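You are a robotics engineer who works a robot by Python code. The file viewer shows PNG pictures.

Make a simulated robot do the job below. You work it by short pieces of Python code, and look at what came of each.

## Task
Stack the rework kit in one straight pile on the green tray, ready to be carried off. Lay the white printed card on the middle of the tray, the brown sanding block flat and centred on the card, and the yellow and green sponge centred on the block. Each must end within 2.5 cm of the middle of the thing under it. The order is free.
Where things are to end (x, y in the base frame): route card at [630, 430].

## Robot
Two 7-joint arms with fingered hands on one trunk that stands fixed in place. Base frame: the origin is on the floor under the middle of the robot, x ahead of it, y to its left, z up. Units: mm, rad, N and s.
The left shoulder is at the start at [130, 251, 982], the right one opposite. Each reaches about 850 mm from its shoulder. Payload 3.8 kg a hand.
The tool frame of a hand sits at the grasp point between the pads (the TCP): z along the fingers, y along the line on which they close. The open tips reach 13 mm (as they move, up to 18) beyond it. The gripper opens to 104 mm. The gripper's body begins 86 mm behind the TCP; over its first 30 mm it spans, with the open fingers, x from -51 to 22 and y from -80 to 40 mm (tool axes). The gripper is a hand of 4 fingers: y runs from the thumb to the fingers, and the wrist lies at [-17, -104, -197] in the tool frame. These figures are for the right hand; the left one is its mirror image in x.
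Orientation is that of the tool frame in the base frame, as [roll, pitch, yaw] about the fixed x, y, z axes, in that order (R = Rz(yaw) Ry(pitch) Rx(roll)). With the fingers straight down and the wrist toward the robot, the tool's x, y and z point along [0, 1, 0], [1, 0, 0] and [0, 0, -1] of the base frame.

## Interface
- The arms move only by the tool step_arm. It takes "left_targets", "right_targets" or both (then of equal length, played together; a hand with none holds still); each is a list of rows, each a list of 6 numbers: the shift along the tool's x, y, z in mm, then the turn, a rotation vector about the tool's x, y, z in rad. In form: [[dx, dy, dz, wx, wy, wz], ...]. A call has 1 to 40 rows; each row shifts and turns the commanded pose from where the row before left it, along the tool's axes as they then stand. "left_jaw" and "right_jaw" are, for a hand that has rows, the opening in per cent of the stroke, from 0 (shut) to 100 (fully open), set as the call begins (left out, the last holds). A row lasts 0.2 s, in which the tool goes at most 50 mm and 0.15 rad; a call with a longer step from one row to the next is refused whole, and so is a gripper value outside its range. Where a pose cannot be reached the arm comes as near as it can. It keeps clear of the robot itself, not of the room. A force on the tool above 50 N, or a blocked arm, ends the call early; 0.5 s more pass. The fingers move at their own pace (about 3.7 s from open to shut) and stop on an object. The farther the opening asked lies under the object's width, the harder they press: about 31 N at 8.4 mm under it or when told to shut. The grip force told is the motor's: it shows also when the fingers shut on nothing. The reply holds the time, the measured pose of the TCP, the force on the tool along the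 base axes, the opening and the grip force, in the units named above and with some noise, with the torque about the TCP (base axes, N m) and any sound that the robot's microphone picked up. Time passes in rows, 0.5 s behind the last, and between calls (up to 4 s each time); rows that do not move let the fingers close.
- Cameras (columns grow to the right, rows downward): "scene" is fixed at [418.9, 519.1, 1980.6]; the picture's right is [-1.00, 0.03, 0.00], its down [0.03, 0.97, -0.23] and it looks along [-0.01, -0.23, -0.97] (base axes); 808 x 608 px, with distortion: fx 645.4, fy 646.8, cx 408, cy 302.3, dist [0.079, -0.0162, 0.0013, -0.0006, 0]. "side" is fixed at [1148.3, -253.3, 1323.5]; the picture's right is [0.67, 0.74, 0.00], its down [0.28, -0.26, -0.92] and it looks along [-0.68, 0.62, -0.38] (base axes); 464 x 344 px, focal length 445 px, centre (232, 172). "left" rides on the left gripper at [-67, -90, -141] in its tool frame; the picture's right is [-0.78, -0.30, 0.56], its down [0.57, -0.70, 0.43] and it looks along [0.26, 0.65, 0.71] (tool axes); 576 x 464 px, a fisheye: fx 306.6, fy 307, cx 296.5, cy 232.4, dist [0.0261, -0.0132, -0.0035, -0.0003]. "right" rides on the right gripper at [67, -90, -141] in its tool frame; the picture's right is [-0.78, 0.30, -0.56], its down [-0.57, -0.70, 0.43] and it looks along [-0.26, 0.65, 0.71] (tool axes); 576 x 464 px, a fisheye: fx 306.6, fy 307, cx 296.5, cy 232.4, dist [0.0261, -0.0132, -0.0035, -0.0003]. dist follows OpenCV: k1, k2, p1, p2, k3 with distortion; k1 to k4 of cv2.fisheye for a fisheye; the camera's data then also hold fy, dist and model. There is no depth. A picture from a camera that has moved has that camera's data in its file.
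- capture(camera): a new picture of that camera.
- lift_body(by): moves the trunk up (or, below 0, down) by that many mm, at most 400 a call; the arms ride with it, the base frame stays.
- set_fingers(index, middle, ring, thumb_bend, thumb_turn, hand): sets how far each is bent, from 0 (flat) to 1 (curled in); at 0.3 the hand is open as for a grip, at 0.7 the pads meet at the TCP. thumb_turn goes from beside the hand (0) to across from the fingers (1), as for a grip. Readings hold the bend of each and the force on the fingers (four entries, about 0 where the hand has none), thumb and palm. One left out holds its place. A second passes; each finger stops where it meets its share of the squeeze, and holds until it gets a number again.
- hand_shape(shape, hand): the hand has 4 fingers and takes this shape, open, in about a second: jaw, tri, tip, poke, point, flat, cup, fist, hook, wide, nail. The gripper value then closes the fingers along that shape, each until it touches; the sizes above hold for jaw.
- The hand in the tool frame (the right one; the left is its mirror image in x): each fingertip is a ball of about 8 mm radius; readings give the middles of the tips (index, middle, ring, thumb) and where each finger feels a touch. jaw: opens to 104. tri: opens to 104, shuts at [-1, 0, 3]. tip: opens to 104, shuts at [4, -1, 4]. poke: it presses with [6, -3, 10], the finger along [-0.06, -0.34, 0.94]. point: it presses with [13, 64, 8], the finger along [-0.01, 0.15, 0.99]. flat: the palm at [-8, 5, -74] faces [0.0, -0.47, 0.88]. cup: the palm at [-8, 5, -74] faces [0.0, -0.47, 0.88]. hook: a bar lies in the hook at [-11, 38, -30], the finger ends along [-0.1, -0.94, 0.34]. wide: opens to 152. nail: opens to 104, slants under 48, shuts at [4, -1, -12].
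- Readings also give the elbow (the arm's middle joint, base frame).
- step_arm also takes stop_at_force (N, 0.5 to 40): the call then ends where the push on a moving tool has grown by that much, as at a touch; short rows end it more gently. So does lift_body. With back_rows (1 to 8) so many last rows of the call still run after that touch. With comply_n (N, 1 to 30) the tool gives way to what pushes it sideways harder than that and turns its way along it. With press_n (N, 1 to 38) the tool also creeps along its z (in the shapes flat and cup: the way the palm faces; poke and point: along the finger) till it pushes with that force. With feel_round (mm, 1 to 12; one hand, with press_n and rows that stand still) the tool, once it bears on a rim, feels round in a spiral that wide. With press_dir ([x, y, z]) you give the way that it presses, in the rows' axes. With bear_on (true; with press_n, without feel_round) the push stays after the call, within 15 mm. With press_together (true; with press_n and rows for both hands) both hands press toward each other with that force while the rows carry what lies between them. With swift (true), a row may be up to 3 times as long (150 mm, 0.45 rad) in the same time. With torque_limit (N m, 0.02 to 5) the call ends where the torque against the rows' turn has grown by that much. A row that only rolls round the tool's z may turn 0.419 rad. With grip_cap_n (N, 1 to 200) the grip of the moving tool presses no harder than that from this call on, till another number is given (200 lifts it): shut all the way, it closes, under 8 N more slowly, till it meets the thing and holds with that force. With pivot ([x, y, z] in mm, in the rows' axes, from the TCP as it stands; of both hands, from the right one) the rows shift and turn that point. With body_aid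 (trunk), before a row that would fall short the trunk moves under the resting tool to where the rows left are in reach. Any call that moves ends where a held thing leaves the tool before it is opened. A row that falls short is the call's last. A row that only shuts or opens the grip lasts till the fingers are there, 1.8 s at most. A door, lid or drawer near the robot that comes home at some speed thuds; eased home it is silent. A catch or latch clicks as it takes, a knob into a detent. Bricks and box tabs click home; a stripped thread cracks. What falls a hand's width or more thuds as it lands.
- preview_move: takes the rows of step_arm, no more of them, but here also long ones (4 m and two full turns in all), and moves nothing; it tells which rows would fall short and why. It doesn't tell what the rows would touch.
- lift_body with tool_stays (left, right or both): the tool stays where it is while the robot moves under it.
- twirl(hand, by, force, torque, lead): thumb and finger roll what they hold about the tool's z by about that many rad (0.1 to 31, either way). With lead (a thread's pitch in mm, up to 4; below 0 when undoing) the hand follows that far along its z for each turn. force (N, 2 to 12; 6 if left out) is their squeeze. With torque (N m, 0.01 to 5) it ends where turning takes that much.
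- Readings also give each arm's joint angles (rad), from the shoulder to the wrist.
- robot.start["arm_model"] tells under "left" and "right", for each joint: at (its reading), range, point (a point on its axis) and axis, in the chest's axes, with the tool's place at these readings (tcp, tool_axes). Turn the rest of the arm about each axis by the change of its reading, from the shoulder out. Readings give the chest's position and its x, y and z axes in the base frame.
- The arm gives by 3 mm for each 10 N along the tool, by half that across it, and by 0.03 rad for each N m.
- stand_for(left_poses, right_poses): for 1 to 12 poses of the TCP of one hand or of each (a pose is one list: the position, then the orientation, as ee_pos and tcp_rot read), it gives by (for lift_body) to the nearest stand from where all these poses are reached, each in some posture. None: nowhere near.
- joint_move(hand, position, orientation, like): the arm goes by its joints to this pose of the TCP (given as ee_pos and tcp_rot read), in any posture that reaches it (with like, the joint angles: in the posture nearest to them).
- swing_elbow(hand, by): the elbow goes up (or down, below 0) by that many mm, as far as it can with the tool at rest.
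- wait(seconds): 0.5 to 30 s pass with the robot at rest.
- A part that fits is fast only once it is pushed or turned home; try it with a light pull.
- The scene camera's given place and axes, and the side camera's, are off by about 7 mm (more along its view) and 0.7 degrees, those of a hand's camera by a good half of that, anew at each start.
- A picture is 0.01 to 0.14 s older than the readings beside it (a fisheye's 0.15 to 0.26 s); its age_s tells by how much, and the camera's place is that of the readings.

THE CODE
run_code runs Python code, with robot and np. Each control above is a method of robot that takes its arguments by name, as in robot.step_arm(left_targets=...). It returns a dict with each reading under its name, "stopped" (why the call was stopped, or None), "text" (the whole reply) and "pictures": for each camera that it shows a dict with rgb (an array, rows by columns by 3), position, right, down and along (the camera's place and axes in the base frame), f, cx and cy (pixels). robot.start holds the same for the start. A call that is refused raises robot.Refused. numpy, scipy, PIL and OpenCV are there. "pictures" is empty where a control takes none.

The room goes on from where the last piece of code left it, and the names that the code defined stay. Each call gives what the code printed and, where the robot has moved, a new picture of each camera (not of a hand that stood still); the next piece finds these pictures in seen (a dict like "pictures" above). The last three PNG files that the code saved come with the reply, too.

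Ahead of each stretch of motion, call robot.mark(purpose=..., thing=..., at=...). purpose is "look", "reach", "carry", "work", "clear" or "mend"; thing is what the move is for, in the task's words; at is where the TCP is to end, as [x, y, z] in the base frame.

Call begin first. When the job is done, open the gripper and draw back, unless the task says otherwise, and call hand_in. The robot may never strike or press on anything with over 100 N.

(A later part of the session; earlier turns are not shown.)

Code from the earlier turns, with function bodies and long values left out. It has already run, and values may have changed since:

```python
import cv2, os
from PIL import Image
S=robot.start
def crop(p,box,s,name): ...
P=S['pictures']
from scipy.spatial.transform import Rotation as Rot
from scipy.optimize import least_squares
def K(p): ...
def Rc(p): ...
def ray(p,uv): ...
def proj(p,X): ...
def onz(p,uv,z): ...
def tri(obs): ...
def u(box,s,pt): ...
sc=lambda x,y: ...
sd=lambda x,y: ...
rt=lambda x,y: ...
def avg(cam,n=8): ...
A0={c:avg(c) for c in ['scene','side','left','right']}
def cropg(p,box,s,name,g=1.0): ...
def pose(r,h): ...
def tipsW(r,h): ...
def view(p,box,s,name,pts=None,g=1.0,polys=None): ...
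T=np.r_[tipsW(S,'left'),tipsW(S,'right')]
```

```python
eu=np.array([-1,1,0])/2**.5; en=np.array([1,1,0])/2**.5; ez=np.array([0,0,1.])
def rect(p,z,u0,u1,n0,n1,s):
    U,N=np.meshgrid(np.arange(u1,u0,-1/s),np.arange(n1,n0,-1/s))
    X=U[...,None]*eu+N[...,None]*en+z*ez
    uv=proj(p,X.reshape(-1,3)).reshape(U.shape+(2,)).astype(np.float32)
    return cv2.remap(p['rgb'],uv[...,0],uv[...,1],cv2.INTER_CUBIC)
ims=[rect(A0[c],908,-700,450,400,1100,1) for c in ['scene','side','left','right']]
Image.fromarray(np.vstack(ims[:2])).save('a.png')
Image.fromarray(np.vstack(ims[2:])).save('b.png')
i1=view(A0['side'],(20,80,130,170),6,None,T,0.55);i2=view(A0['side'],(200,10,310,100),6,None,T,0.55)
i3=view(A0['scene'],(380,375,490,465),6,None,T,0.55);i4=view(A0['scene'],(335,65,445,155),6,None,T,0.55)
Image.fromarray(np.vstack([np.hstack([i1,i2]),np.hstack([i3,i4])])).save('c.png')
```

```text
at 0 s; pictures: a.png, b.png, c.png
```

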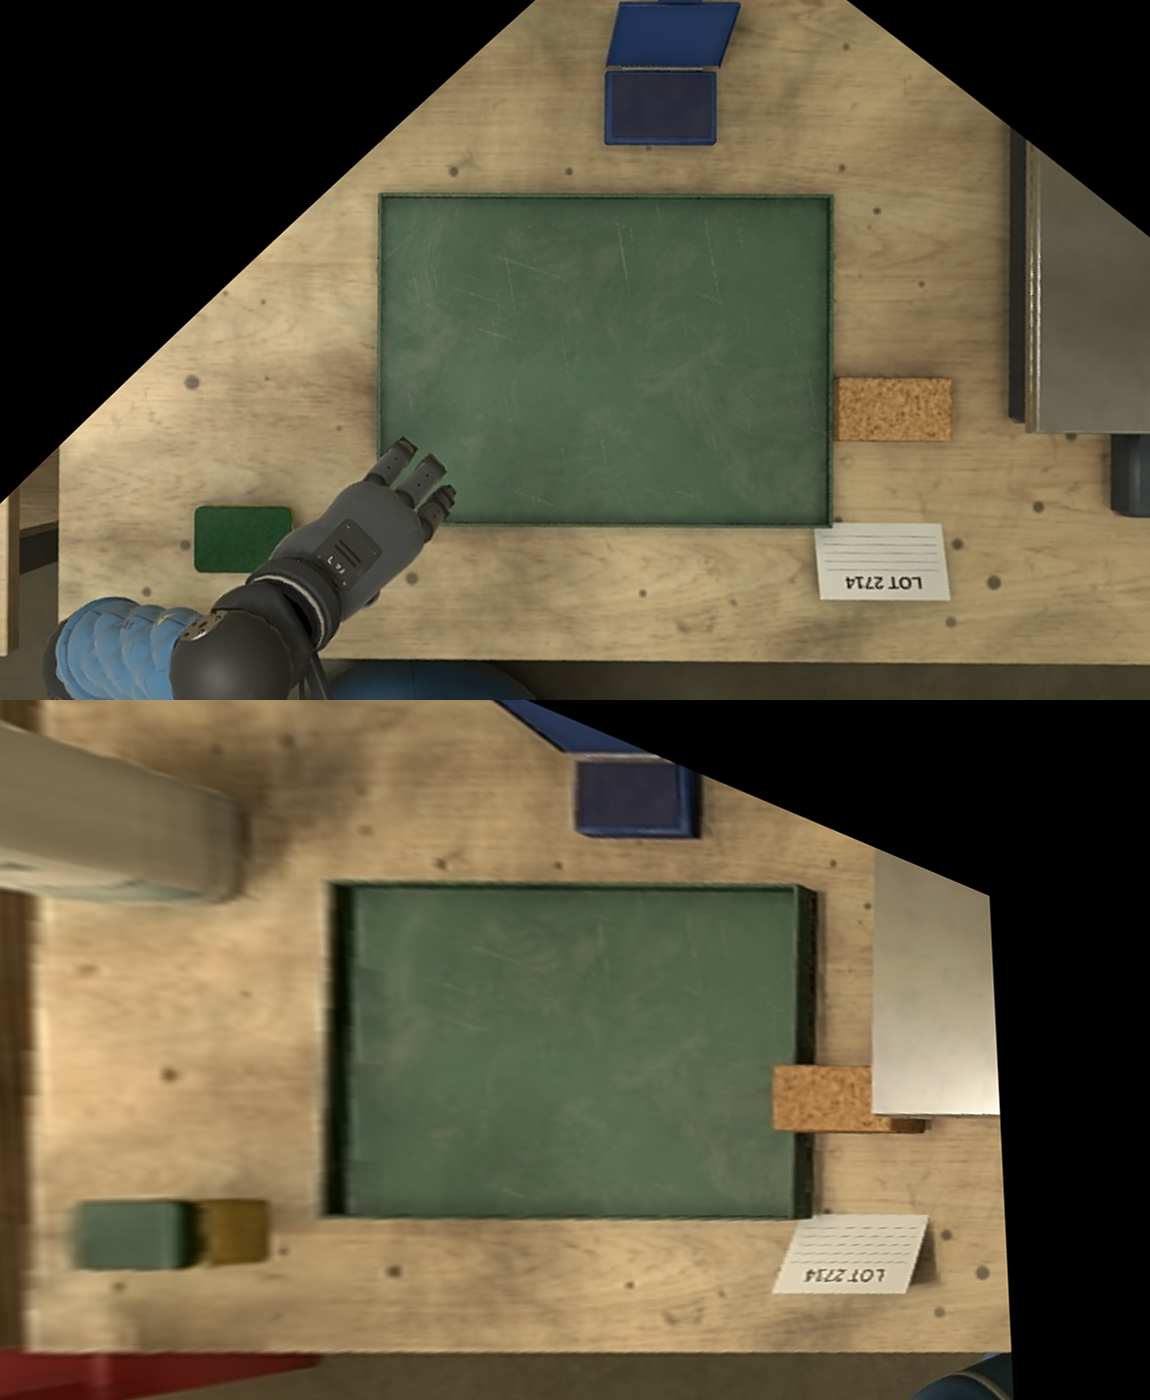

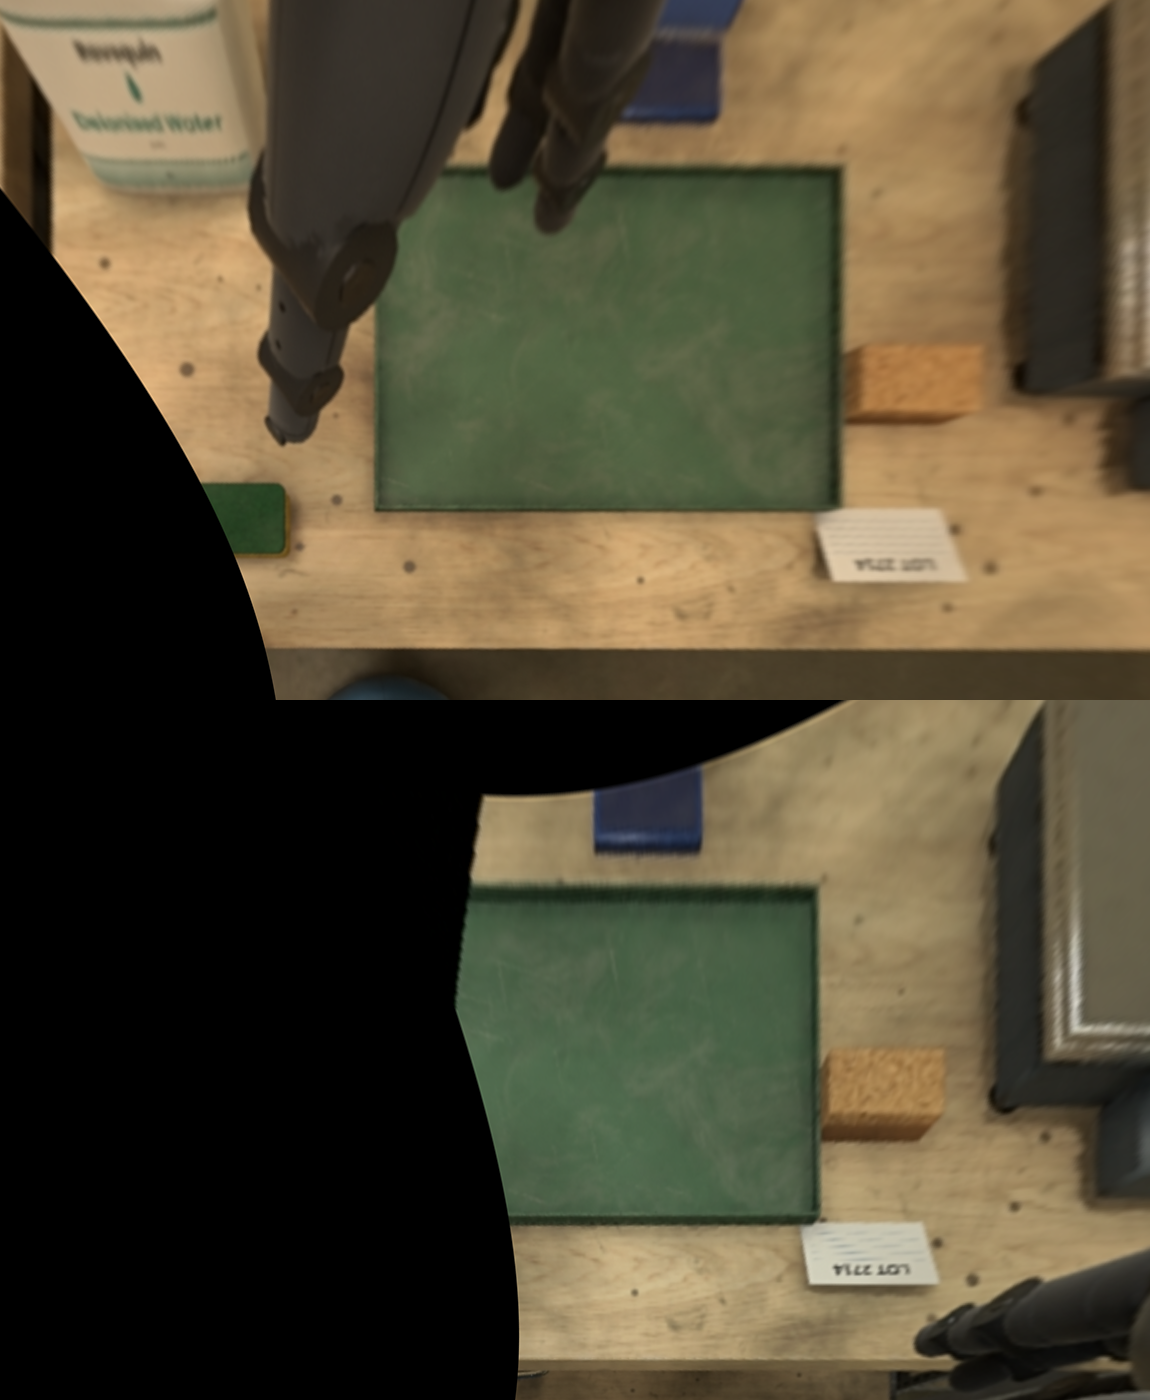

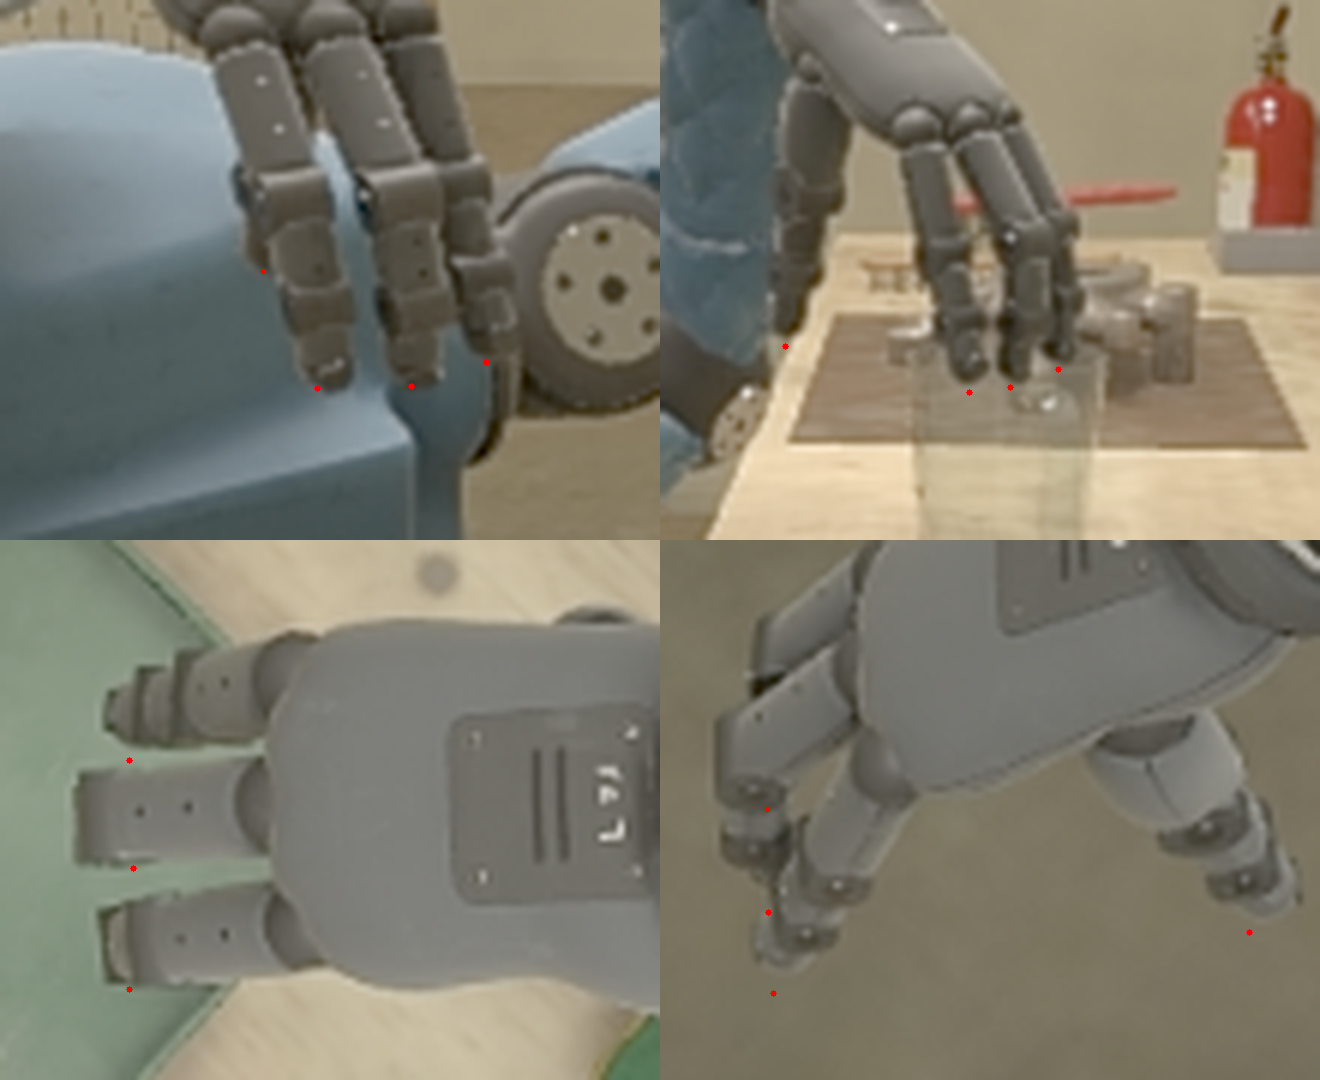

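```python
from scipy import ndimage as ndi
def r2uv(c,x,y): return proj(A0[c],(450-x)*eu+(1100-y)*en+908*ez)[0]
def refine(p,uv,sig=1.3,rad=2.5):
    g=(p['rgbf'] if 'rgbf' in p else p['rgb'].astype(float)).mean(2)
    x0,y0=int(round(uv[0])),int(round(uv[1])); m=14
    g=np.pad(g,m,mode='edge')[y0:y0+2*m+1,x0:x0+2*m+1]
    g=ndi.gaussian_filter(g,sig)
    d=np.arange(-rad,rad+.01,.1);X,Y=np.meshgrid(d,d)
    v=ndi.map_coordinates(g,[Y+m+uv[1]-y0,X+m+uv[0]-x0],order=3)
    i=np.unravel_index(v.argmin(),v.shape); return np.array([uv[0]+X[i],uv[1]+Y[i]])
kn={
'k1':dict(scene=(957,544),side=(946,535),right=(937,543)),
'k2':dict(scene=(993,582),side=(982,573),left=(990,568),right=(972,580)),
'k3':dict(scene=(950,622),side=(939,612),left=(947,608)),
'k4':dict(scene=(1038,507),left=(1036,491),right=(1014,507)),
'k5':dict(scene=(642,593),side=(630,585),left=(640,580),right=(634,593)),
'k6':dict(scene=(412,578),side=(394,571),left=(409,567)),
'k7':dict(scene=(192,382),side=(169,374),left=(187,369)),
'k8':dict(scene=(453,171),side=(441,164)),
'k9':dict(scene=(569,171),side=(558,165)),
'k10':dict(scene=(842,168),side=(833,163)),
'k11':dict(scene=(877,211),right=(858,219),left=(876,192)),
'k12':dict(scene=(921,284),right=(901,291)),
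'k13':dict(side=(283,551),left=(299,547)),
'k14':dict(scene=(263,301),left=(258,287)),
'k15':dict(scene=(339,428),left=(335,415)),
'k16':dict(scene=(147,592),side=(119,586)),
}
obs=[]  # (name,cam,uv,sigma)
for n,d in kn.items():
    for c,xy in d.items(): obs.append((n,c,refine(A0[c],r2uv(c,*xy),1.8),0.4))
b1=(150,235);b2=(435,25);b3=(195,135)
lf=lambda x,y:u((280,20),3,(x,y)); s2=lambda x,y:u((190,110),5,(x,y))
free={
'A':dict(scene=sc(546,122)[1],side=u(b1,12,(178,690)),left=u(b2,12,(643,183)),right=u(b3,10,(1002,548))),
'B':dict(scene=sc(802,362)[1],side=u(b1,12,(353,117)),left=u(b2,12,(690,655)),right=u(b3,10,(284,559))),
'C':dict(scene=sc(404,287)[1],side=u(b1,12,(800,838)),left=u(b2,12,(247,312)),right=u(b3,10,(797,235))),
't1':dict(scene=sc(630,480)[1],side=u(b1,12,(842,212)),right=u(b3,10,(238,163)),left=u(b2,12,(238,655))),
}
for n,d in free.items():
    for c,uv in d.items(): obs.append((n,c,np.array(uv),0.5))
nom=np.array([[12,59.3,3.2],[-10.5,59.7,4.2],[-35.4,60,-.3],[0,-60.2,1.2]])
pl,Rl=pose(S,'left');pr,Rr=pose(S,'right')
TL=pl+(nom*[-1,1,1])@Rl.T;TR=pr+nom@Rr.T
fixed=[('left',TL[0],u((130,130),4,(594,300)),.7),('left',TL[1],u((130,130),4,(493,378)),.7),('left',TL[3],u((130,130),4,(783,1012)),1.2),
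('right',TR[0],u((220,150),4,(341,278)),.7),('right',TR[1],u((220,150),4,(438,353)),.7),('right',TR[3],u((220,150),4,(150,979)),1.2),
('scene',TR[0],u((330,10),7,(180,848)),1),('scene',TR[3],u((330,10),7,(741,789)),1),('scene',TL[0],u((380,375),6,(142,712-540)),1),
('side',TR[2],u((20,80),6,(327,366)),.7),('side',TR[1],u((20,80),6,(414,362)),.7),('side',TR[0],u((20,80),6,(491,332)),.9),
('side',TL[0],u((200,10),6,(969-660,362)),.7),('side',TL[1],u((200,10),6,(1015-660,358)),.7),('side',TL[2],u((200,10),6,(1061-660,343)),.7),('side',TL[3],u((200,10),6,(787-660,316)),1)]
cams=['scene','side','left','right']
def corr(p,x):
    q=dict(p); R=Rc(p); q['position']=np.array(p['position'])+R.T@x[:3]
    R2=Rot.from_rotvec(x[3:]).as_matrix()@R
    q['right'],q['down'],q['along']=R2; return q
names=list(kn)+list(free)
X0={n:tri([(A0[c],uv) for m,c,uv,_ in obs if m==n])[0] for n in names}
def unpack(v):
    C={c:v[6*i:6*i+6] for i,c in enumerate(cams)}; zt=v[24]; pts={};k=25
    for n in kn: pts[n]=np.r_[v[k:k+2],zt];k+=2
    for n in free: pts[n]=v[k:k+3];k+=3
    return C,zt,pts
def res(v):
    C,zt,pts=unpack(v); Q={c:corr(A0[c],C[c]) for c in cams}; r=[]
    for n,c,uv,s in obs: r+=list((proj(Q[c],pts[n])[0]-uv)/s)
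    for c,X,uv,s in fixed: r+=list((proj(Q[c],X)[0]-uv)/s)
    for c in cams:
        k=1 if c in('scene','side') else .6
        r+=list(C[c]/(k*np.array([5,5,9,.008,.008,.008])))
    return np.array(r)
v0=np.r_[np.zeros(24),908,np.concatenate([X0[n][:2] for n in kn]),np.concatenate([X0[n] for n in free])]
sol=least_squares(res,v0,loss='soft_l1',x_scale='jac')
C,zt,pts=unpack(sol.x)
np.set_printoptions(suppress=True,precision=3,linewidth=150)
print(zt,C); r=res(sol.x); print(r.round(1))
cov=np.linalg.inv(sol.jac.T@sol.jac); print('sd',np.sqrt(np.diag(cov))[24:29])
for n in free: print(n,pts[n],pts[n]@eu,pts[n]@en)
print(np.linalg.norm(pts['A']-pts['B']),np.linalg.norm(pts['A']-pts['C']))
Q={c:corr(A0[c],C[c]) for c in cams}
```

```text
900.5103498515572 {'scene': array([-4.249,  9.209,  6.915,  0.002, -0.002,  0.005]), 'side': array([ 2.869, -0.124, -5.674,  0.01 ,  0.003,  0.004]), 'left': array([ 3.507,  7.217,  5.54 ,  0.001, -0.009,  0.003]), 'right': array([ 0.042, -4.195, -0.926,  0.003, -0.005,  0.   ])}
[ 0.   0.2  0.   0.1  0.   0.2  0.1  0.2  0.3 -0.2  0.5 -0.3  0.5 -0.1  0.1 -0.   0.1  0.1 -0.  -0.1 -0.1  0.2  0.6  0.2  0.1 -0.3  0.4 -0.2  1.8
  0.6  0.4 -0.3 -0.2 -0.   0.2  0.2  0.5  0.1  0.3 -0.1 -0.1  0.4 -0.3 -1.4  0.5 -0.2  0.4 -0.5  5.9 -5.9  1.  -0.1  1.7  0.8 -0.6  0.2 -0.6 -0.
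  0.3 -0.2  0.4 -0.8 -0.2  0.2 -0.1  0.5  0.1  1.2 -4.4  5.7 -0.5  0.  -0.2 -0.1 -0.1  0.2 -0.   0.2  0.2 -0.  -0.5  0.3 -4.8 -5.4  0.  -0.2 -0.3
 -0.  -0.3  0.5 -0.  -0.3  0.1 -0.3 -0.5  0.1 -0.4  0.4 -0.  -0.3 -0.2 -0.3  0.1 -0.1 -0.2  0.1 -0.2  0.3 -0.3  0.1 -0.2 -0.2 -0.2  1.1 -0.9 -0.4
 -0.2 -0.   2.1 -0.2 -1.2  0.9 -0.1 -0.2 -1.5 -0.6  1.3  0.5 -0.3 -0.2 -0.1 -1.4 -0.4  0.  -0.6 -1.4  0.2 -1.4 -0.1  0.6  0.5  1.8 -0.3  1.7 -0.3
  0.7  0.3  0.9 -0.8  1.8  0.8  0.3 -0.3  0.6  0.6 -0.  -0.6  1.2  0.4  0.5  1.2  2.4  1.   0.2 -1.9  0.6  0.  -1.4 -0.2  0.5 -1.   0.1]
sd [1.004 1.492 0.933 1.527 0.995]
A [704.313  21.268 919.618] -482.9855651067564 513.0634188456719
B [614.171 111.378 919.071] -355.5285004731398 513.0402125402339
C [756.722  74.002 901.067] -482.7558403612033 587.4104862874591
t1 [673.163 151.883 914.753] -368.6006781725395 583.3955753739978
127.45824124745035 76.62687842022581
at 0 s; pictures: none, as the robot has not moved
```

```python
def W(u_,n_,z): return u_*eu+n_*en+z*ez
def UN(X): return np.array([X@eu,X@en,X[2]]).round(1)
qs=lambda x,y:(Q['scene'],sc(x,y)[1]); qd=lambda x,y:(Q['side'],sd(x,y)[1]); qr=lambda x,y:(Q['right'],rt(x,y)[1])
for nm,o in dict(b1=[qs(207,428),qd(746,420),qr(575,320)],b2=[qs(430,640),qd(735,166)],b3=[qs(292,772),qd(964,172),qr(208,128)],b4=[qs(68,548),qr(525,180)],
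  t2=[(Q['scene'],(107,376)),(Q['side'],s2(1156,742))],t3=[(Q['scene'],(299,579)),(Q['side'],s2(860,247))],t4=[(Q['left'],lf(382,976)),(Q['side'],s2(218,230))]).items():
    X,e=tri(o); print(nm,X,UN(X),e)
def box(uc,nc,L,Wd,z0,z1,a=0):
    c,s=np.cos(a),np.sin(a)
    f=lambda z:[W(uc+c*i*L/2-s*j*Wd/2,nc+s*i*L/2+c*j*Wd/2,z) for i,j in[(-1,-1),(1,-1),(1,1),(-1,1)]]
    return [f(z0),f(z1)]
for xy in [(500,425),(720,640),(849,495),(600,535),(790,575),(780,415),(525,385)]:
    print(UN(onz(Q['scene'],u((380,380),5,xy),932)))
polys=box(-427,700,110,60,900.5,925.5)+box(212,570,95,65,900.5,932.5)+box(-143,746,450,325,904,914.5)
i1=view(Q['scene'],(460,430,570,520),6,None,None,0.8,polys);i2=view(Q['side'],(203,118,258,163),12,None,None,0.8,polys)
i3=view(Q['left'],(325,374,435,464),6,None,None,0.8,polys);i4=view(Q['right'],(180,70,290,160),6,None,None,0.8,polys[:2])
Image.fromarray(np.vstack([np.hstack([i1,i2]),np.hstack([i3,i4])])).save('a.png')
print(UN(np.array([630,430,900.])))
view(Q['side'],(200,140,440,310),5,'b.png',None,0.7,polys)
```

```text
b1 [811.6 135.3 927.2] [-478.2  669.6  927.2] [0.1, 0.4, 0.3]
b2 [734.6 211.9 927.9] [-369.6  669.3  927.9] [0.6, 0.6]
b3 [778.2 255.3 927.5] [-369.7  730.8  927.5] [1.1, 1.4, 1.5]
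b4 [853.7 177.7 930. ] [-478.   729.3  930. ] [0.2, 0.2]
t2 [903.  386.1 913.4] [-365.5  911.5  913.4] [1.4, 1.4]
t3 [588.7 698.6 914.8] [ 77.7 910.3 914.8] [1.1, 1.1]
t4 [355.8 467.6 915.8] [ 79.1 582.2 915.8] [1.4, 1.4]
[163.4 600.5 932. ]
[253.6 600.6 932. ]
[254.5 541.2 932. ]
[207.2 603.3 932. ]
[256.7 571.6 932. ]
[223.8 537.9 932. ]
[161.  586.2 932. ]
[-141.4  749.5  900. ]
at 0 s; pictures: a.png, b.png
```

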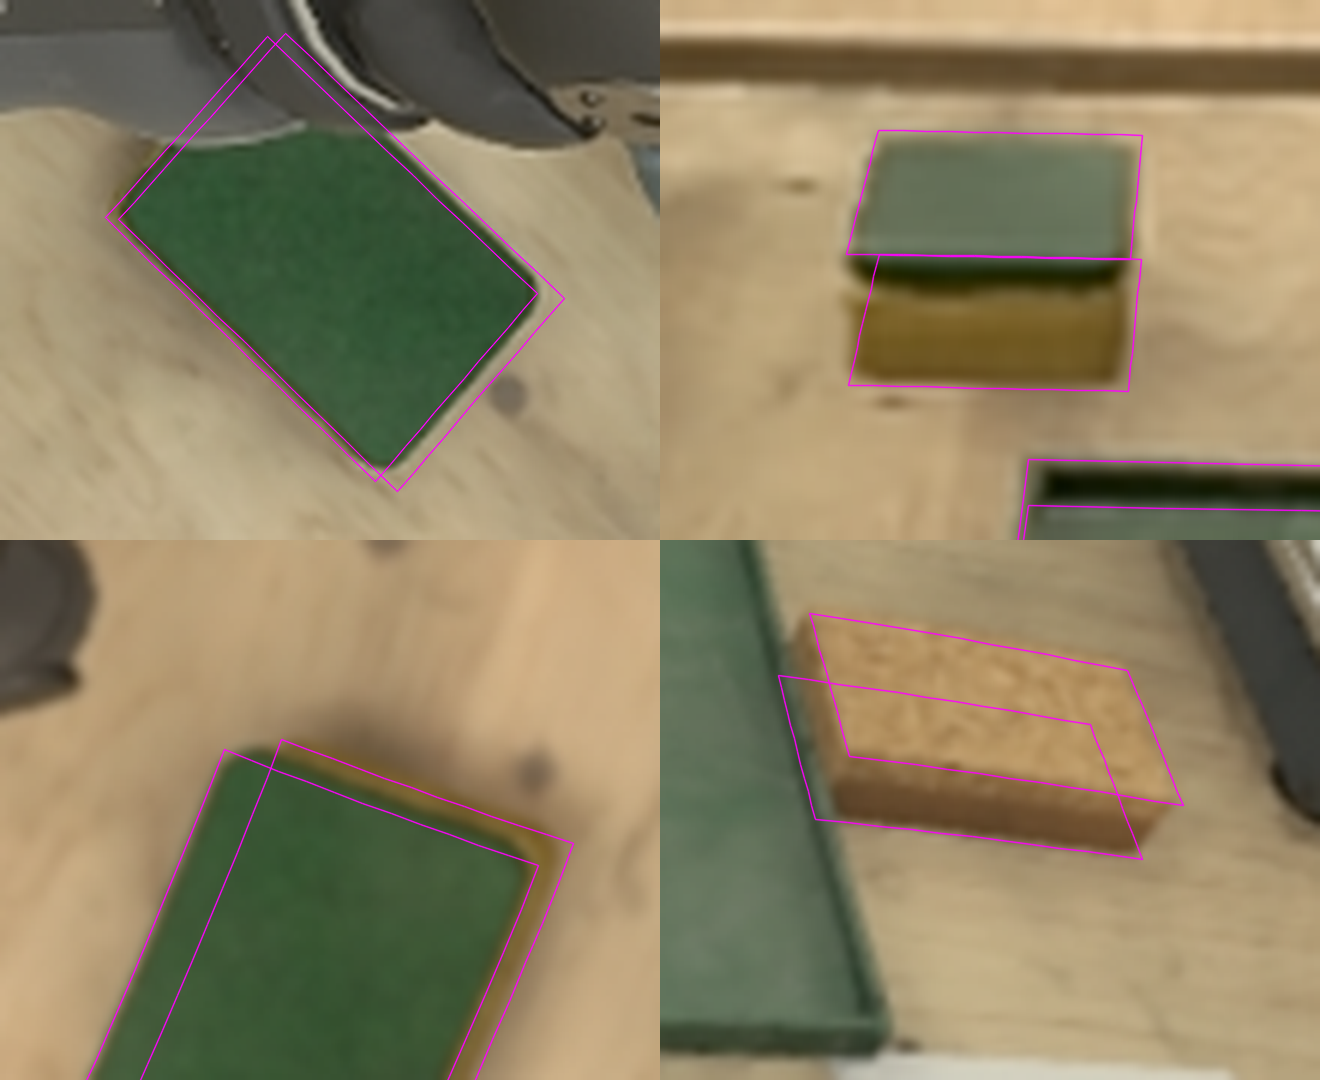

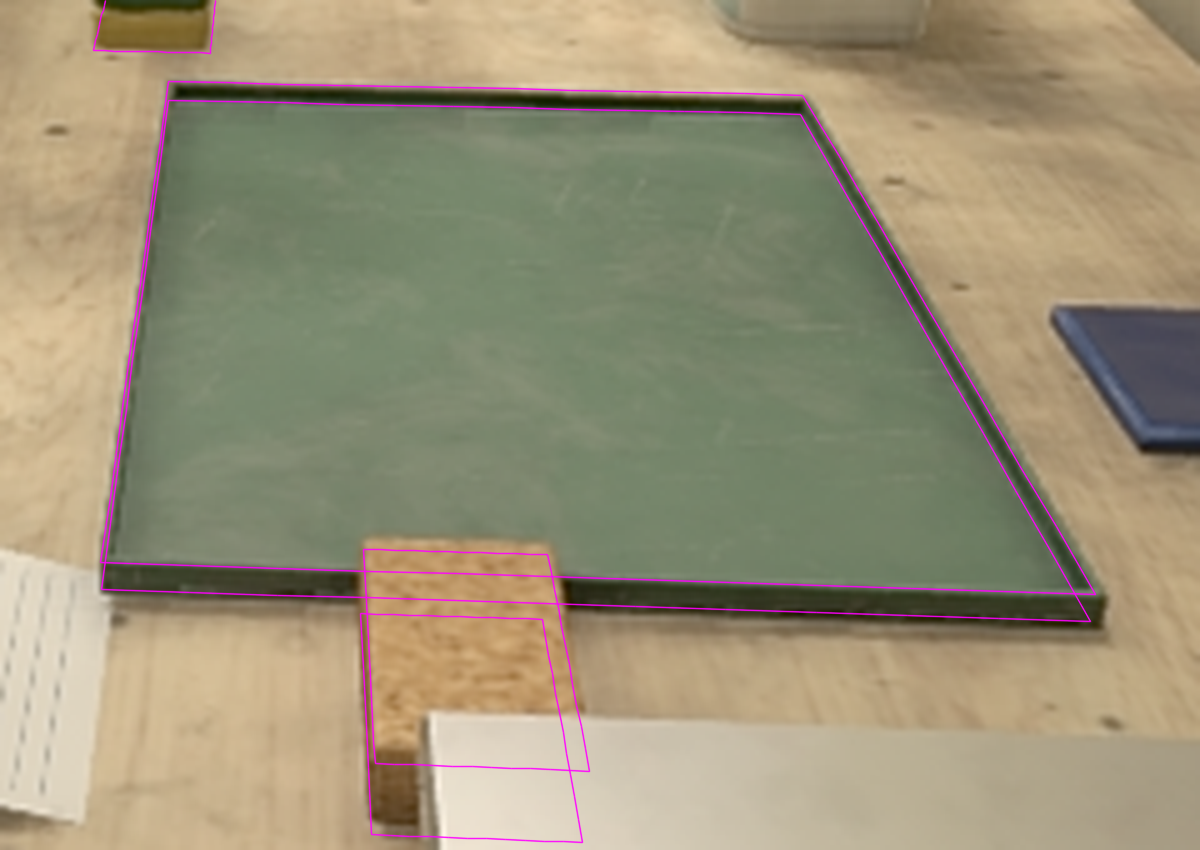

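```python
for nm,a,b in [('thMCP',(675,722),(347,750)),('thIP',(717,783),(178,900)),('ixPIP',(242,790),(424,198)),('ixDIP',(208,847),(350,235))]:
    X,e=tri([(Q['scene'],u((330,10),7,a)),(Q['right'],u((220,150),4,b))]); print(nm,Rr.T@(X-pr),e)
def Rdown(deg):
    a=np.radians(deg); y=np.array([np.cos(a),np.sin(a),0]); z=-ez; return np.c_[np.cross(y,z),y,z]
def rows_from(p,R,poses):
    out=[]
    for q,Rq in poses:
        out.append([float(v) for v in np.r_[R.T@(q-p),Rot.from_matrix(R.T@Rq).as_rotvec()]]); p,R=q,Rq
    return out
def P6(p,R): return [float(v) for v in np.r_[p,Rot.from_matrix(R).as_euler('xyz')]]
seq=[(W(-419,541,980),Rdown(-45)),(W(-419,541,905),Rdown(-45)),(W(-419,535,950),Rdown(-45)),(W(-142,741,950),Rdown(-45)),(W(-142,741,908),Rdown(-45)),(W(-142,741,980),Rdown(-45)),
(W(-424,700,980),Rdown(45)),(W(-424,700,922),Rdown(45)),(W(-424,700,980),Rdown(45)),(W(-142,749,980),Rdown(45)),(W(-142,749,926),Rdown(45)),(W(-142,749,990),Rdown(45)),(W(209,570,990),Rdown(45)),(W(209,570,924),Rdown(45)),(W(-142,749,990),Rdown(45))]
r=robot.preview_move(left_targets=rows_from(pl,Rl,seq)); print(r)
print(robot.stand_for(left_poses=[P6(*seq[i]) for i in (1,4,7,10,13)]))
```

```text
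thMCP [ 16.703 -44.381 -52.863] [0.4, 0.4]
thIP [ 10.376 -54.225 -17.234] [0.5, 0.5]
ixPIP [ 20.121  43.248 -35.309] [0.2, 0.2]
ixDIP [ 20.064  51.884 -12.623] [0.5, 0.5]
{'stopped': None, 'text': 'left hand would fall short: row 1, 2, 3, 7, 8, 9, 10, 13 (row 1: joint 2 at its end (1 is at the shoulder); short by 41.0 mm and 0.07 rad; another posture of the arm reaches the last pose; with body_aid the robot looks for a place from which the rows are in reach)\nleft fingertips at the last pose, as now bent (base frame): [[679.0, 461.0, 989.0], [663.0, 478.0, 988.0], [646.0, 495.0, 992.0], [586.0, 385.0, 991.0]]', 'left hand would fall short': 'row 1, 2, 3, 7, 8, 9, 10, 13 (row 1: joint 2 at its end (1 is at the shoulder); short by 41.0 mm and 0.07 rad; another posture of the arm reaches the last pose; with body_aid the robot looks for a place from which the rows are in reach)', 'left fingertips at the last pose, as now bent (base frame)': [[679.0, 461.0, 989.0], [663.0, 478.0, 988.0], [646.0, 495.0, 992.0], [586.0, 385.0, 991.0]], 'pictures': {}}
{'stopped': None, 'text': 'by: None', 'by': None, 'pictures': {}}
at 0 s; pictures: scene, side
```

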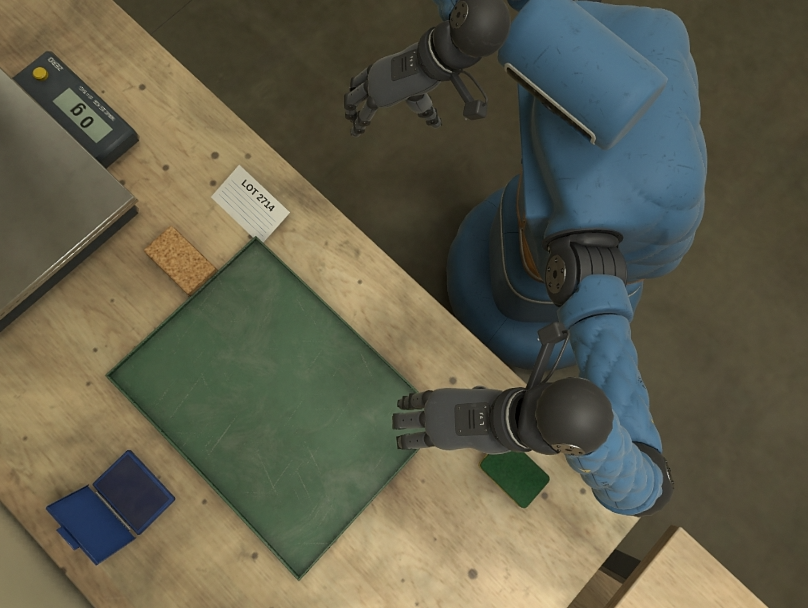

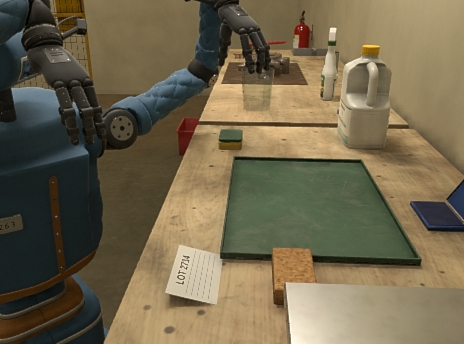

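```python
AM=S['arm_model']
def fk_chest(h,q):
    m=AM[h]; R=np.eye(3); t=np.zeros(3); Pts=[];Ax=[]
    for i in range(7):
        a=np.array(m['axis'][i]);a=a/np.linalg.norm(a); p=np.array(m['point'][i])
        Pts.append(R@p+t);Ax.append(R@a)
        th=q[i]-m['at'][i]; Kx=np.array([[0,-a[2],a[1]],[a[2],0,-a[0]],[-a[1],a[0],0]])
        Ri=np.eye(3)+np.sin(th)*Kx+(1-np.cos(th))*Kx@Kx
        t=R@(p-Ri@p)+t; R=R@Ri
    return R@np.array(m['tcp'])+t, R@np.array(m['tool_axes']).T, np.array(Pts),np.array(Ax)
CH0=(np.array(S['chest position']),np.array(S['chest axes']).T)
def fk(h,q,CH=CH0):
    p,R,Pt,Ax=fk_chest(h,q); return CH[0]+CH[1]@p,CH[1]@R,CH[0]+Pt@CH[1].T,Ax@CH[1].T
for h in['left','right']: print(fk(h,S[h+'_joint angles'])[:3])
def ik(h,p,R,q0,CH=CH0,it=60):
    lo,hi=np.array(AM[h]['range']).T; lo=lo+.03;hi=hi-.03; q=np.clip(np.array(q0,float),lo,hi)
    for _ in range(it):
        pp,RR,Pt,Ax=fk(h,q,CH); e=np.r_[(p-pp)/300,Rot.from_matrix(R@RR.T).as_rotvec()]
        if np.linalg.norm(e)<1e-3: break
        J=np.r_[np.cross(Ax,pp-Pt).T/300,Ax.T]; act=np.ones(7)
        for k in range(3):
            Ja=J*act; dq=Ja.T@np.linalg.solve(Ja@Ja.T+.002*np.eye(6),e)
            bad=((q<=lo)&(dq<0))|((q>=hi)&(dq>0))
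            if not bad.any(): break
            act[bad]=0
        dq*=min(1,.4/(abs(dq).max()+1e-9)); q=np.clip(q+dq,lo,hi)
    return q,np.linalg.norm(e)
def Rface(psi,phi,under='thumb'):
    a=np.radians(psi);f=np.radians(phi); d=np.array([np.cos(a),np.sin(a),0])
    z=d*np.cos(f)-ez*np.sin(f); y=d*np.sin(f)+ez*np.cos(f)
    if under!='thumb': y=-y
    return np.c_[np.cross(y,z),y,z]
cand={'card wide -45':(W(-419,541,905),Rdown(-45)),'card wide 135':(W(-419,541,905),Rdown(135)),
'card thumb':(W(-382,535,930),Rface(45,30)),'card fing':(W(-382,535,930),Rface(45,30,'f')),
'tray thumb':(W(-105,741,943),Rface(45,40)),'tray fing':(W(-105,741,943),Rface(45,40,'f')),
'tray -45':(W(-142,741,908),Rdown(-45)),'tray 45':(W(-142,749,926),Rdown(45)),
'block 45':(W(-424,700,922),Rdown(45)),'block 45 tilt':(W(-424,700,922),Rface(45,70)),'block -135':(W(-424,700,922),Rdown(-135)),'block -45':(W(-424,700,922),Rdown(-45)),'sponge':(W(209,570,924),Rdown(45))}
for n,(p,R) in cand.items():
    print(n,[(h,robot.stand_for(**{h+'_poses':[P6(p,R)]})['by']) for h in['left','right']])
```

```text
(array([ 361.431,  470.716, 1150.411]), array([[ 0.   ,  1.   ,  0.003],
       [ 1.   , -0.   ,  0.003],
       [ 0.003,  0.003, -1.   ]]), array([[ 129.399,  181.693,  982.86 ],
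       [ 129.429,  250.693,  982.846],
       [ 122.479,  344.023, 1007.206],
       [ 119.707,  556.129, 1089.927],
       [ 163.261,  552.704, 1179.529],
       [ 256.456,  487.044, 1346.718],
       [ 289.716,  487.136, 1302.916]]))
(array([ 425.091,   40.883, 1099.756]), array([[ 0.   ,  1.   ,  0.004],
       [ 1.   , -0.   ,  0.001],
       [ 0.001,  0.004, -1.   ]]), array([[ 129.411, -181.608,  982.809],
       [ 129.381, -250.609,  982.824],
       [ 207.446, -257.107, 1039.64 ],
       [ 383.518, -245.846, 1183.367],
       [ 378.889, -158.845, 1231.969],
       [ 319.93 ,   23.896, 1295.901],
       [ 353.223,   23.95 , 1252.051]]))
card wide -45 [('left', -100.0), ('right', None)]
card wide 135 [('left', None), ('right', None)]
card thumb [('left', 0.0), ('right', 0.0)]
card fing [('left', 0.0), ('right', 0.0)]
tray thumb [('left', 0.0), ('right', None)]
tray fing [('left', 0.0), ('right', None)]
tray -45 [('left', 0.0), ('right', None)]
tray 45 [('left', 0.0), ('right', None)]
block 45 [('left', None), ('right', None)]
block 45 tilt [('left', -100.0), ('right', None)]
block -135 [('left', None), ('right', None)]
block -45 [('left', None), ('right', None)]
sponge [('left', 0.0), ('right', None)]
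at 0 s; pictures: scene, side
```

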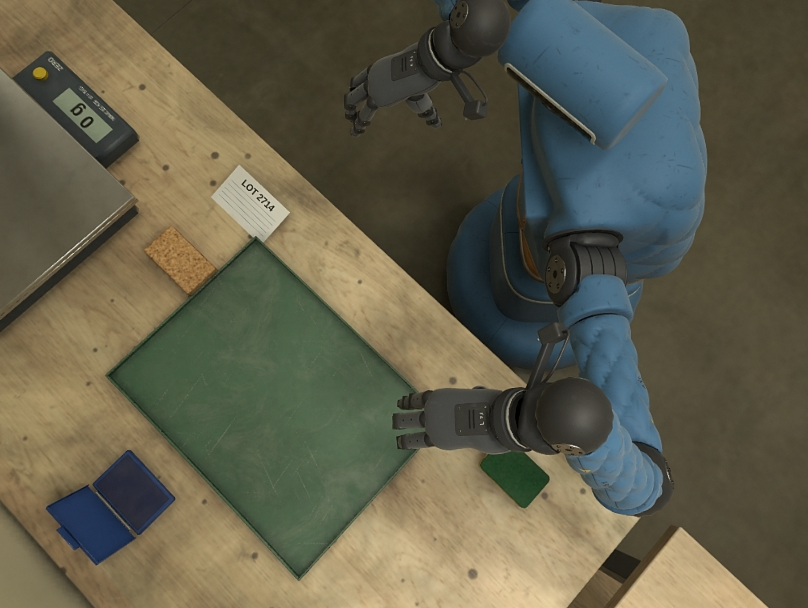

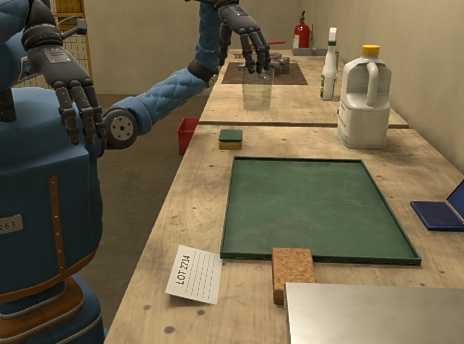

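```python
rng=np.random.default_rng(0)
qL=np.array(S['left_joint angles']);qR=np.array(S['right_joint angles'])
OFF={h:pose(S,h)[0]-fk(h,S[h+'_joint angles'])[0] for h in['left','right']}
def allik(h,p,R,n=25,CH=CH0):
    lo,hi=np.array(AM[h]['range']).T; out=[]
    for i in range(n):
        q,e=ik(h,p-OFF[h],R,S[h+'_joint angles'] if i==0 else rng.uniform(lo,hi),CH)
        if e<3e-3: out.append(q)
    return out
q=qL.copy();q[3]=.035;Pt=fk('left',q)[2];print('max reach',np.linalg.norm(Pt[5]-Pt[1]))
for n,(p,R) in cand.items():
    for h in ['left']:
        o=allik(h,p,R,14); print(n,h,len(o))
        for q in o[:5]:
            Pt=fk(h,q)[2]; print('    ',q.round(2),'elbow',Pt[3].round(),'n',round(Pt[3]@en),'wrist',Pt[5].round(),round(np.linalg.norm(Pt[5]-Pt[1])))
```

```text
max reach 620.9520344908509
card wide -45 left 3
     [ 1.98  0.52 -1.35  1.45 -1.61  1.21 -2.97] elbow [ 422.  385. 1021.] n 570 wrist [ 612.  170. 1106.] 504
     [ 1.98  0.52 -1.35  1.45 -1.61  1.22 -2.97] elbow [ 422.  385. 1021.] n 570 wrist [ 612.  170. 1106.] 504
     [ 2.68  0.25 -2.53  1.45  2.73 -0.56 -0.34] elbow [ 366.  315. 1195.] n 481 wrist [ 612.  170. 1106.] 504
card wide 135 left 0
card thumb left 6
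     [ 0.87 -0.37 -0.62  1.71 -1.55 -1.47  0.77] elbow [309. 118. 748.] n 302 wrist [474. -39. 942.] 452
     [ 0.87 -0.37 -0.62  1.71 -1.55 -1.48  0.77] elbow [310. 119. 749.] n 303 wrist [474. -39. 942.] 452
     [ 0.87 -0.37 -0.62  1.71 -1.55 -1.47  0.77] elbow [309. 118. 748.] n 302 wrist [474. -39. 942.] 452
     [ 1.06 -0.16 -0.83  1.71 -1.31 -1.77  0.81] elbow [361. 177. 769.] n 381 wrist [474. -39. 942.] 452
     [ 0.87 -0.37 -0.62  1.71  1.59  1.47 -2.37] elbow [309. 118. 749.] n 302 wrist [474. -39. 942.] 452
card fing left 5
     [ 2.17  0.17 -1.56  1.34 -1.67  1.84  1.91] elbow [ 438.  275. 1079.] n 504 wrist [ 572.   11. 1123.] 522
     [ 2.36  0.14 -1.84  1.34  1.71 -1.64 -1.24] elbow [ 419.  268. 1127.] n 486 wrist [ 572.   11. 1123.] 522
     [ 2.07  0.16 -1.41  1.34 -1.81  1.95  1.89] elbow [ 445.  272. 1051.] n 507 wrist [ 572.   11. 1123.] 522
     [ 2.18  0.17 -1.58  1.34 -1.66  1.83  1.91] elbow [ 437.  275. 1082.] n 503 wrist [ 572.   11. 1123.] 522
     [ 2.47  0.1  -2.02  1.34  1.86 -1.51 -1.27] elbow [ 403.  256. 1156.] n 466 wrist [ 572.   11. 1123.] 522
tray thumb left 11
     [-0.28  2.16  0.43  2.32  0.37 -1.72  2.08] elbow [ 256.  511. 1127.] n 543 wrist [427. 306. 994.] 303
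     [ 0.79  0.28  0.06  2.32  2.57  1.49 -2.8 ] elbow [302. 341. 724.] n 455 wrist [427. 306. 994.] 303
     [ 0.96 -0.37  0.44  2.32 -0.64 -1.07 -0.27] elbow [337. 146. 758.] n 341 wrist [427. 306. 994.] 303
     [ 2.72  1.1  -2.52  2.32  0.29 -1.77  1.93] elbow [ 254.  530. 1089.] n 554 wrist [427. 306. 994.] 303
     [ 0.92 -0.29  0.38  2.32  2.49  1.13  2.96] elbow [333. 171. 744.] n 356 wrist [427. 306. 994.] 303
tray fing left 10
     [-0.32  2.23  0.76  1.64  1.87 -1.49 -1.86] elbow [ 271.  494. 1143.] n 541 wrist [ 546.  377. 1154.] 468
     [ 2.9   0.85 -2.53  1.64 -1.19  1.41  1.25] elbow [ 266.  482. 1164.] n 529 wrist [ 546.  377. 1153.] 467
     [ 2.79  0.93 -2.35  1.64 -1.29  1.51  1.29] elbow [ 272.  496. 1138.] n 544 wrist [ 546.  377. 1154.] 468
     [-0.4   2.19  0.87  1.63 -1.33  1.55  1.3 ] elbow [ 275.  501. 1128.] n 549 wrist [ 546.  377. 1154.] 468
     [ 2.04  1.04 -1.27  1.64  1.45 -1.97 -1.81] elbow [ 314.  514. 1024.] n 585 wrist [ 546.  377. 1154.] 468
tray -45 left 9
     [-0.36  2.11  0.6   1.39  2.45 -1.03 -0.79] elbow [ 258.  519. 1110.] n 550 wrist [ 557.  507. 1109.] 515
     [-0.4   2.08  0.69  1.39  2.38 -1.06 -0.75] elbow [ 259.  523. 1100.] n 553 wrist [ 557.  507. 1109.] 514
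     [-0.2   2.54 -0.1   1.39  0.18  0.91  1.79] elbow [ 281.  437. 1200.] n 508 wrist [ 557.  507. 1109.] 515
     [-1.09  1.96  1.72  1.39 -1.22  1.34  2.59] elbow [ 275.  538. 1014.] n 575 wrist [ 557.  507. 1109.] 515
     [ 2.19 -0.14  1.62  1.39  1.86  1.89  1.22] elbow [ 437.  235. 1083.] n 475 wrist [ 557.  507. 1109.] 515
tray 45 left 7
     [-0.23  2.31  0.54  1.72  1.52 -1.23  1.44] elbow [ 266.  479. 1167.] n 527 wrist [ 539.  365. 1127.] 449
     [ 2.77 -0.35  2.35  1.72 -2.31 -0.56 -0.14] elbow [ 339.  160. 1213.] n 353 wrist [ 539.  365. 1127.] 449
     [-0.11  2.54  0.22  1.72 -1.4   0.97 -1.72] elbow [ 262.  429. 1219.] n 488 wrist [ 539.  365. 1127.] 449
     [ 1.58 -0.28  0.68  1.72 -1.07 -1.78 -0.29] elbow [438. 180. 915.] n 437 wrist [ 539.  365. 1127.] 449
     [ 2.52  1.05 -1.99  1.72 -1.88  1.56 -1.76] elbow [ 284.  516. 1085.] n 566 wrist [ 539.  365. 1127.] 449
block 45 left 6
     [ 2.22  0.12 -1.91  0.7   1.39 -1.49  1.32] elbow [ 437.  260. 1084.] n 493 wrist [ 704.  131. 1123.] 603
     [ 1.79 -0.33  0.37  0.69  2.21  1.65 -2.47] elbow [439. 155. 987.] n 420 wrist [ 704.  131. 1123.] 603
     [ 1.97  0.11 -1.15  0.7   0.67 -1.72  1.19] elbow [ 450.  258. 1028.] n 501 wrist [ 704.  131. 1123.] 603
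     [ 2.2   0.12 -1.85  0.69 -1.81  1.51 -1.83] elbow [ 438.  261. 1080.] n 495 wrist [ 704.  131. 1123.] 603
     [ 1.78 -0.32  0.31  0.7  -0.88 -1.67  0.68] elbow [440. 159. 985.] n 423 wrist [ 704.  131. 1123.] 603
block 45 tilt left 4
     [ 1.52 -0.22 -0.21  1.07  2.42  1.68 -2.37] elbow [434. 175. 902.] n 430 wrist [ 661.   88. 1075.] 563
     [ 1.5  -0.34 -0.    1.07 -0.94 -1.59  0.69] elbow [424. 145. 901.] n 402 wrist [ 661.   88. 1075.] 563
     [ 2.48 -0.01 -2.54  1.07  1.57 -1.21  1.74] elbow [ 408.  231. 1147.] n 452 wrist [ 661.   88. 1075.] 563
     [ 2.35  0.12 -2.21  1.07  1.27 -1.4   1.71] elbow [ 424.  265. 1117.] n 487 wrist [ 661.   88. 1075.] 563
block -135 left 0
block -45 left 5
     [ 2.    0.27 -1.13  0.51  1.55 -1.35 -0.56] elbow [ 443.  311. 1035.] n 533 wrist [ 727.  279. 1123.] 615
     [ 2.3   0.19 -2.52  0.51 -0.2   1.1   2.37] elbow [ 431.  295. 1093.] n 513 wrist [ 728.  279. 1123.] 615
     [ 1.91 -0.12  0.71  0.51 -0.25 -1.61 -0.9 ] elbow [ 451.  232. 1019.] n 483 wrist [ 727.  279. 1123.] 615
     [ 2.3  -0.1   2.52  0.51  1.16  1.24  2.07] elbow [ 433.  237. 1095.] n 473 wrist [ 728.  279. 1123.] 615
     [ 1.96 -0.16  0.97  0.51  2.64  1.59  2.18] elbow [ 449.  224. 1029.] n 476 wrist [ 727.  279. 1123.] 615
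sponge left 9
     [-0.82  0.87  2.03  2.41  1.46 -1.9   0.73] elbow [-44. 515. 912.] n 333 wrist [ 164.  487. 1125.] 278
     [ 1.78  2.52 -0.96  2.41 -1.53  1.4  -2.39] elbow [-115.  459. 1022.] n 243 wrist [ 165.  487. 1125.] 278
     [-0.83  0.87  2.04  2.41 -1.68  1.89 -2.41] elbow [-45. 514. 914.] n 332 wrist [ 165.  487. 1125.] 278
     [ 2.42  2.24 -1.15  2.41  1.44 -1.97  0.72] elbow [-29. 521. 899.] n 348 wrist [ 164.  487. 1125.] 278
     [2.11 0.23 1.03 2.41 1.68 1.91 1.34] elbow [ 425.  350. 1071.] n 548 wrist [ 164.  487. 1125.] 278
at 0 s; pictures: none, as the robot has not moved
```

```python
def sf(p,R,h='left'): return robot.stand_for(**{h+'_poses':[P6(p,R)]})['by']
def Rt(psi,phi,side):
    # side: lean of the hand about the horizontal closing line (+ = wrist toward the left)
    a=np.radians(psi); d=np.array([np.cos(a),np.sin(a),0])
    return Rot.from_rotvec(-d*np.radians(side)).as_matrix()@Rface(psi,phi)
sh=np.array([129.4,250.7,982.8]);wr=np.array([17,-104,-197.])
for uu in(-424,-410):
  for phi in(90,80,70,60):
    print(uu,phi,[(s,round(np.linalg.norm(W(uu,700,922)+Rt(45,phi,s)@wr-sh)),sf(W(uu,700,922),Rt(45,phi,s))) for s in(0,10,20,30,40)])
for y in (195,300,400):
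    print(y,[(x,round(np.linalg.norm(np.array([x,y,922.])+Rdown(45)@wr-sh)),sf(np.array([x,y,922.]),Rdown(45))) for x in(660,700,730,760,790,810)])
for n in['card thumb','card fing','block 45','block 45 tilt','tray 45','sponge','tray thumb','tray fing']:
    print(n,robot.preview_move(left_targets=rows_from(pl,Rl,[cand[n]]))['text'].split('\n')[0])
```

```text
-424 90 [(0, 607, None), (10, 578, -100.0), (20, 550, -100.0), (30, 524, -100.0), (40, 500, 0.0)]
-424 80 [(0, 586, -100.0), (10, 559, -100.0), (20, 533, -100.0), (30, 509, -100.0), (40, 488, 0.0)]
-424 70 [(0, 567, -100.0), (10, 544, -100.0), (20, 522, -100.0), (30, 501, 0.0), (40, 483, 0.0)]
-424 60 [(0, 552, -100.0), (10, 534, -100.0), (20, 516, -100.0), (30, 500, 0.0), (40, 486, 0.0)]
-410 90 [(0, 596, -100.0), (10, 567, -100.0), (20, 540, -100.0), (30, 514, -100.0), (40, 490, 0.0)]
-410 80 [(0, 574, -100.0), (10, 548, -100.0), (20, 522, -100.0), (30, 498, 0.0), (40, 477, 0.0)]
-410 70 [(0, 555, -100.0), (10, 532, -100.0), (20, 510, -100.0), (30, 489, 0.0), (40, 471, 0.0)]
-410 60 [(0, 540, -100.0), (10, 521, -100.0), (20, 504, -100.0), (30, 488, 0.0), (40, 474, 0.0)]
195 [(660, 480, 0.0), (700, 517, 0.0), (730, 545, -100.0), (760, 574, -100.0), (790, 602, -100.0), (810, 622, None)]
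300 [(660, 466, 0.0), (700, 504, 0.0), (730, 533, -100.0), (760, 562, -100.0), (790, 591, -100.0), (810, 611, None)]
400 [(660, 474, 0.0), (700, 511, 0.0), (730, 540, -100.0), (760, 569, -100.0), (790, 597, -100.0), (810, 617, None)]
card thumb left hand would fall short: row 1 (row 1: joint 2, 6 at its end (1 is at the shoulder); short by 156.0 mm and 0.401 rad; another posture of the arm reaches the last pose; with body_aid the robot looks for a place from which the rows are in reach)
card fing left hand would fall short: row 1 (row 1: joint 2 at its end (1 is at the shoulder); short by 146.0 mm and 0.698 rad; another posture of the arm reaches the last pose; with body_aid the robot looks for a place from which the rows are in reach)
block 45 left hand would fall short: row 1 (row 1: joint 2 at its end (1 is at the shoulder); short by 118.0 mm and 0.157 rad; another posture of the arm reaches the last pose; with body_aid the robot looks for a place from which the rows are in reach)
block 45 tilt left hand would fall short: row 1 (row 1: joint 2 at its end (1 is at the shoulder); short by 109.0 mm and 0.157 rad; another posture of the arm reaches the last pose; with body_aid the robot looks for a place from which the rows are in reach)
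tray 45 every row is in reach
sponge every row is in reach
tray thumb every row is in reach
tray fing every row is in reach
at 0 s; pictures: scene, side
```

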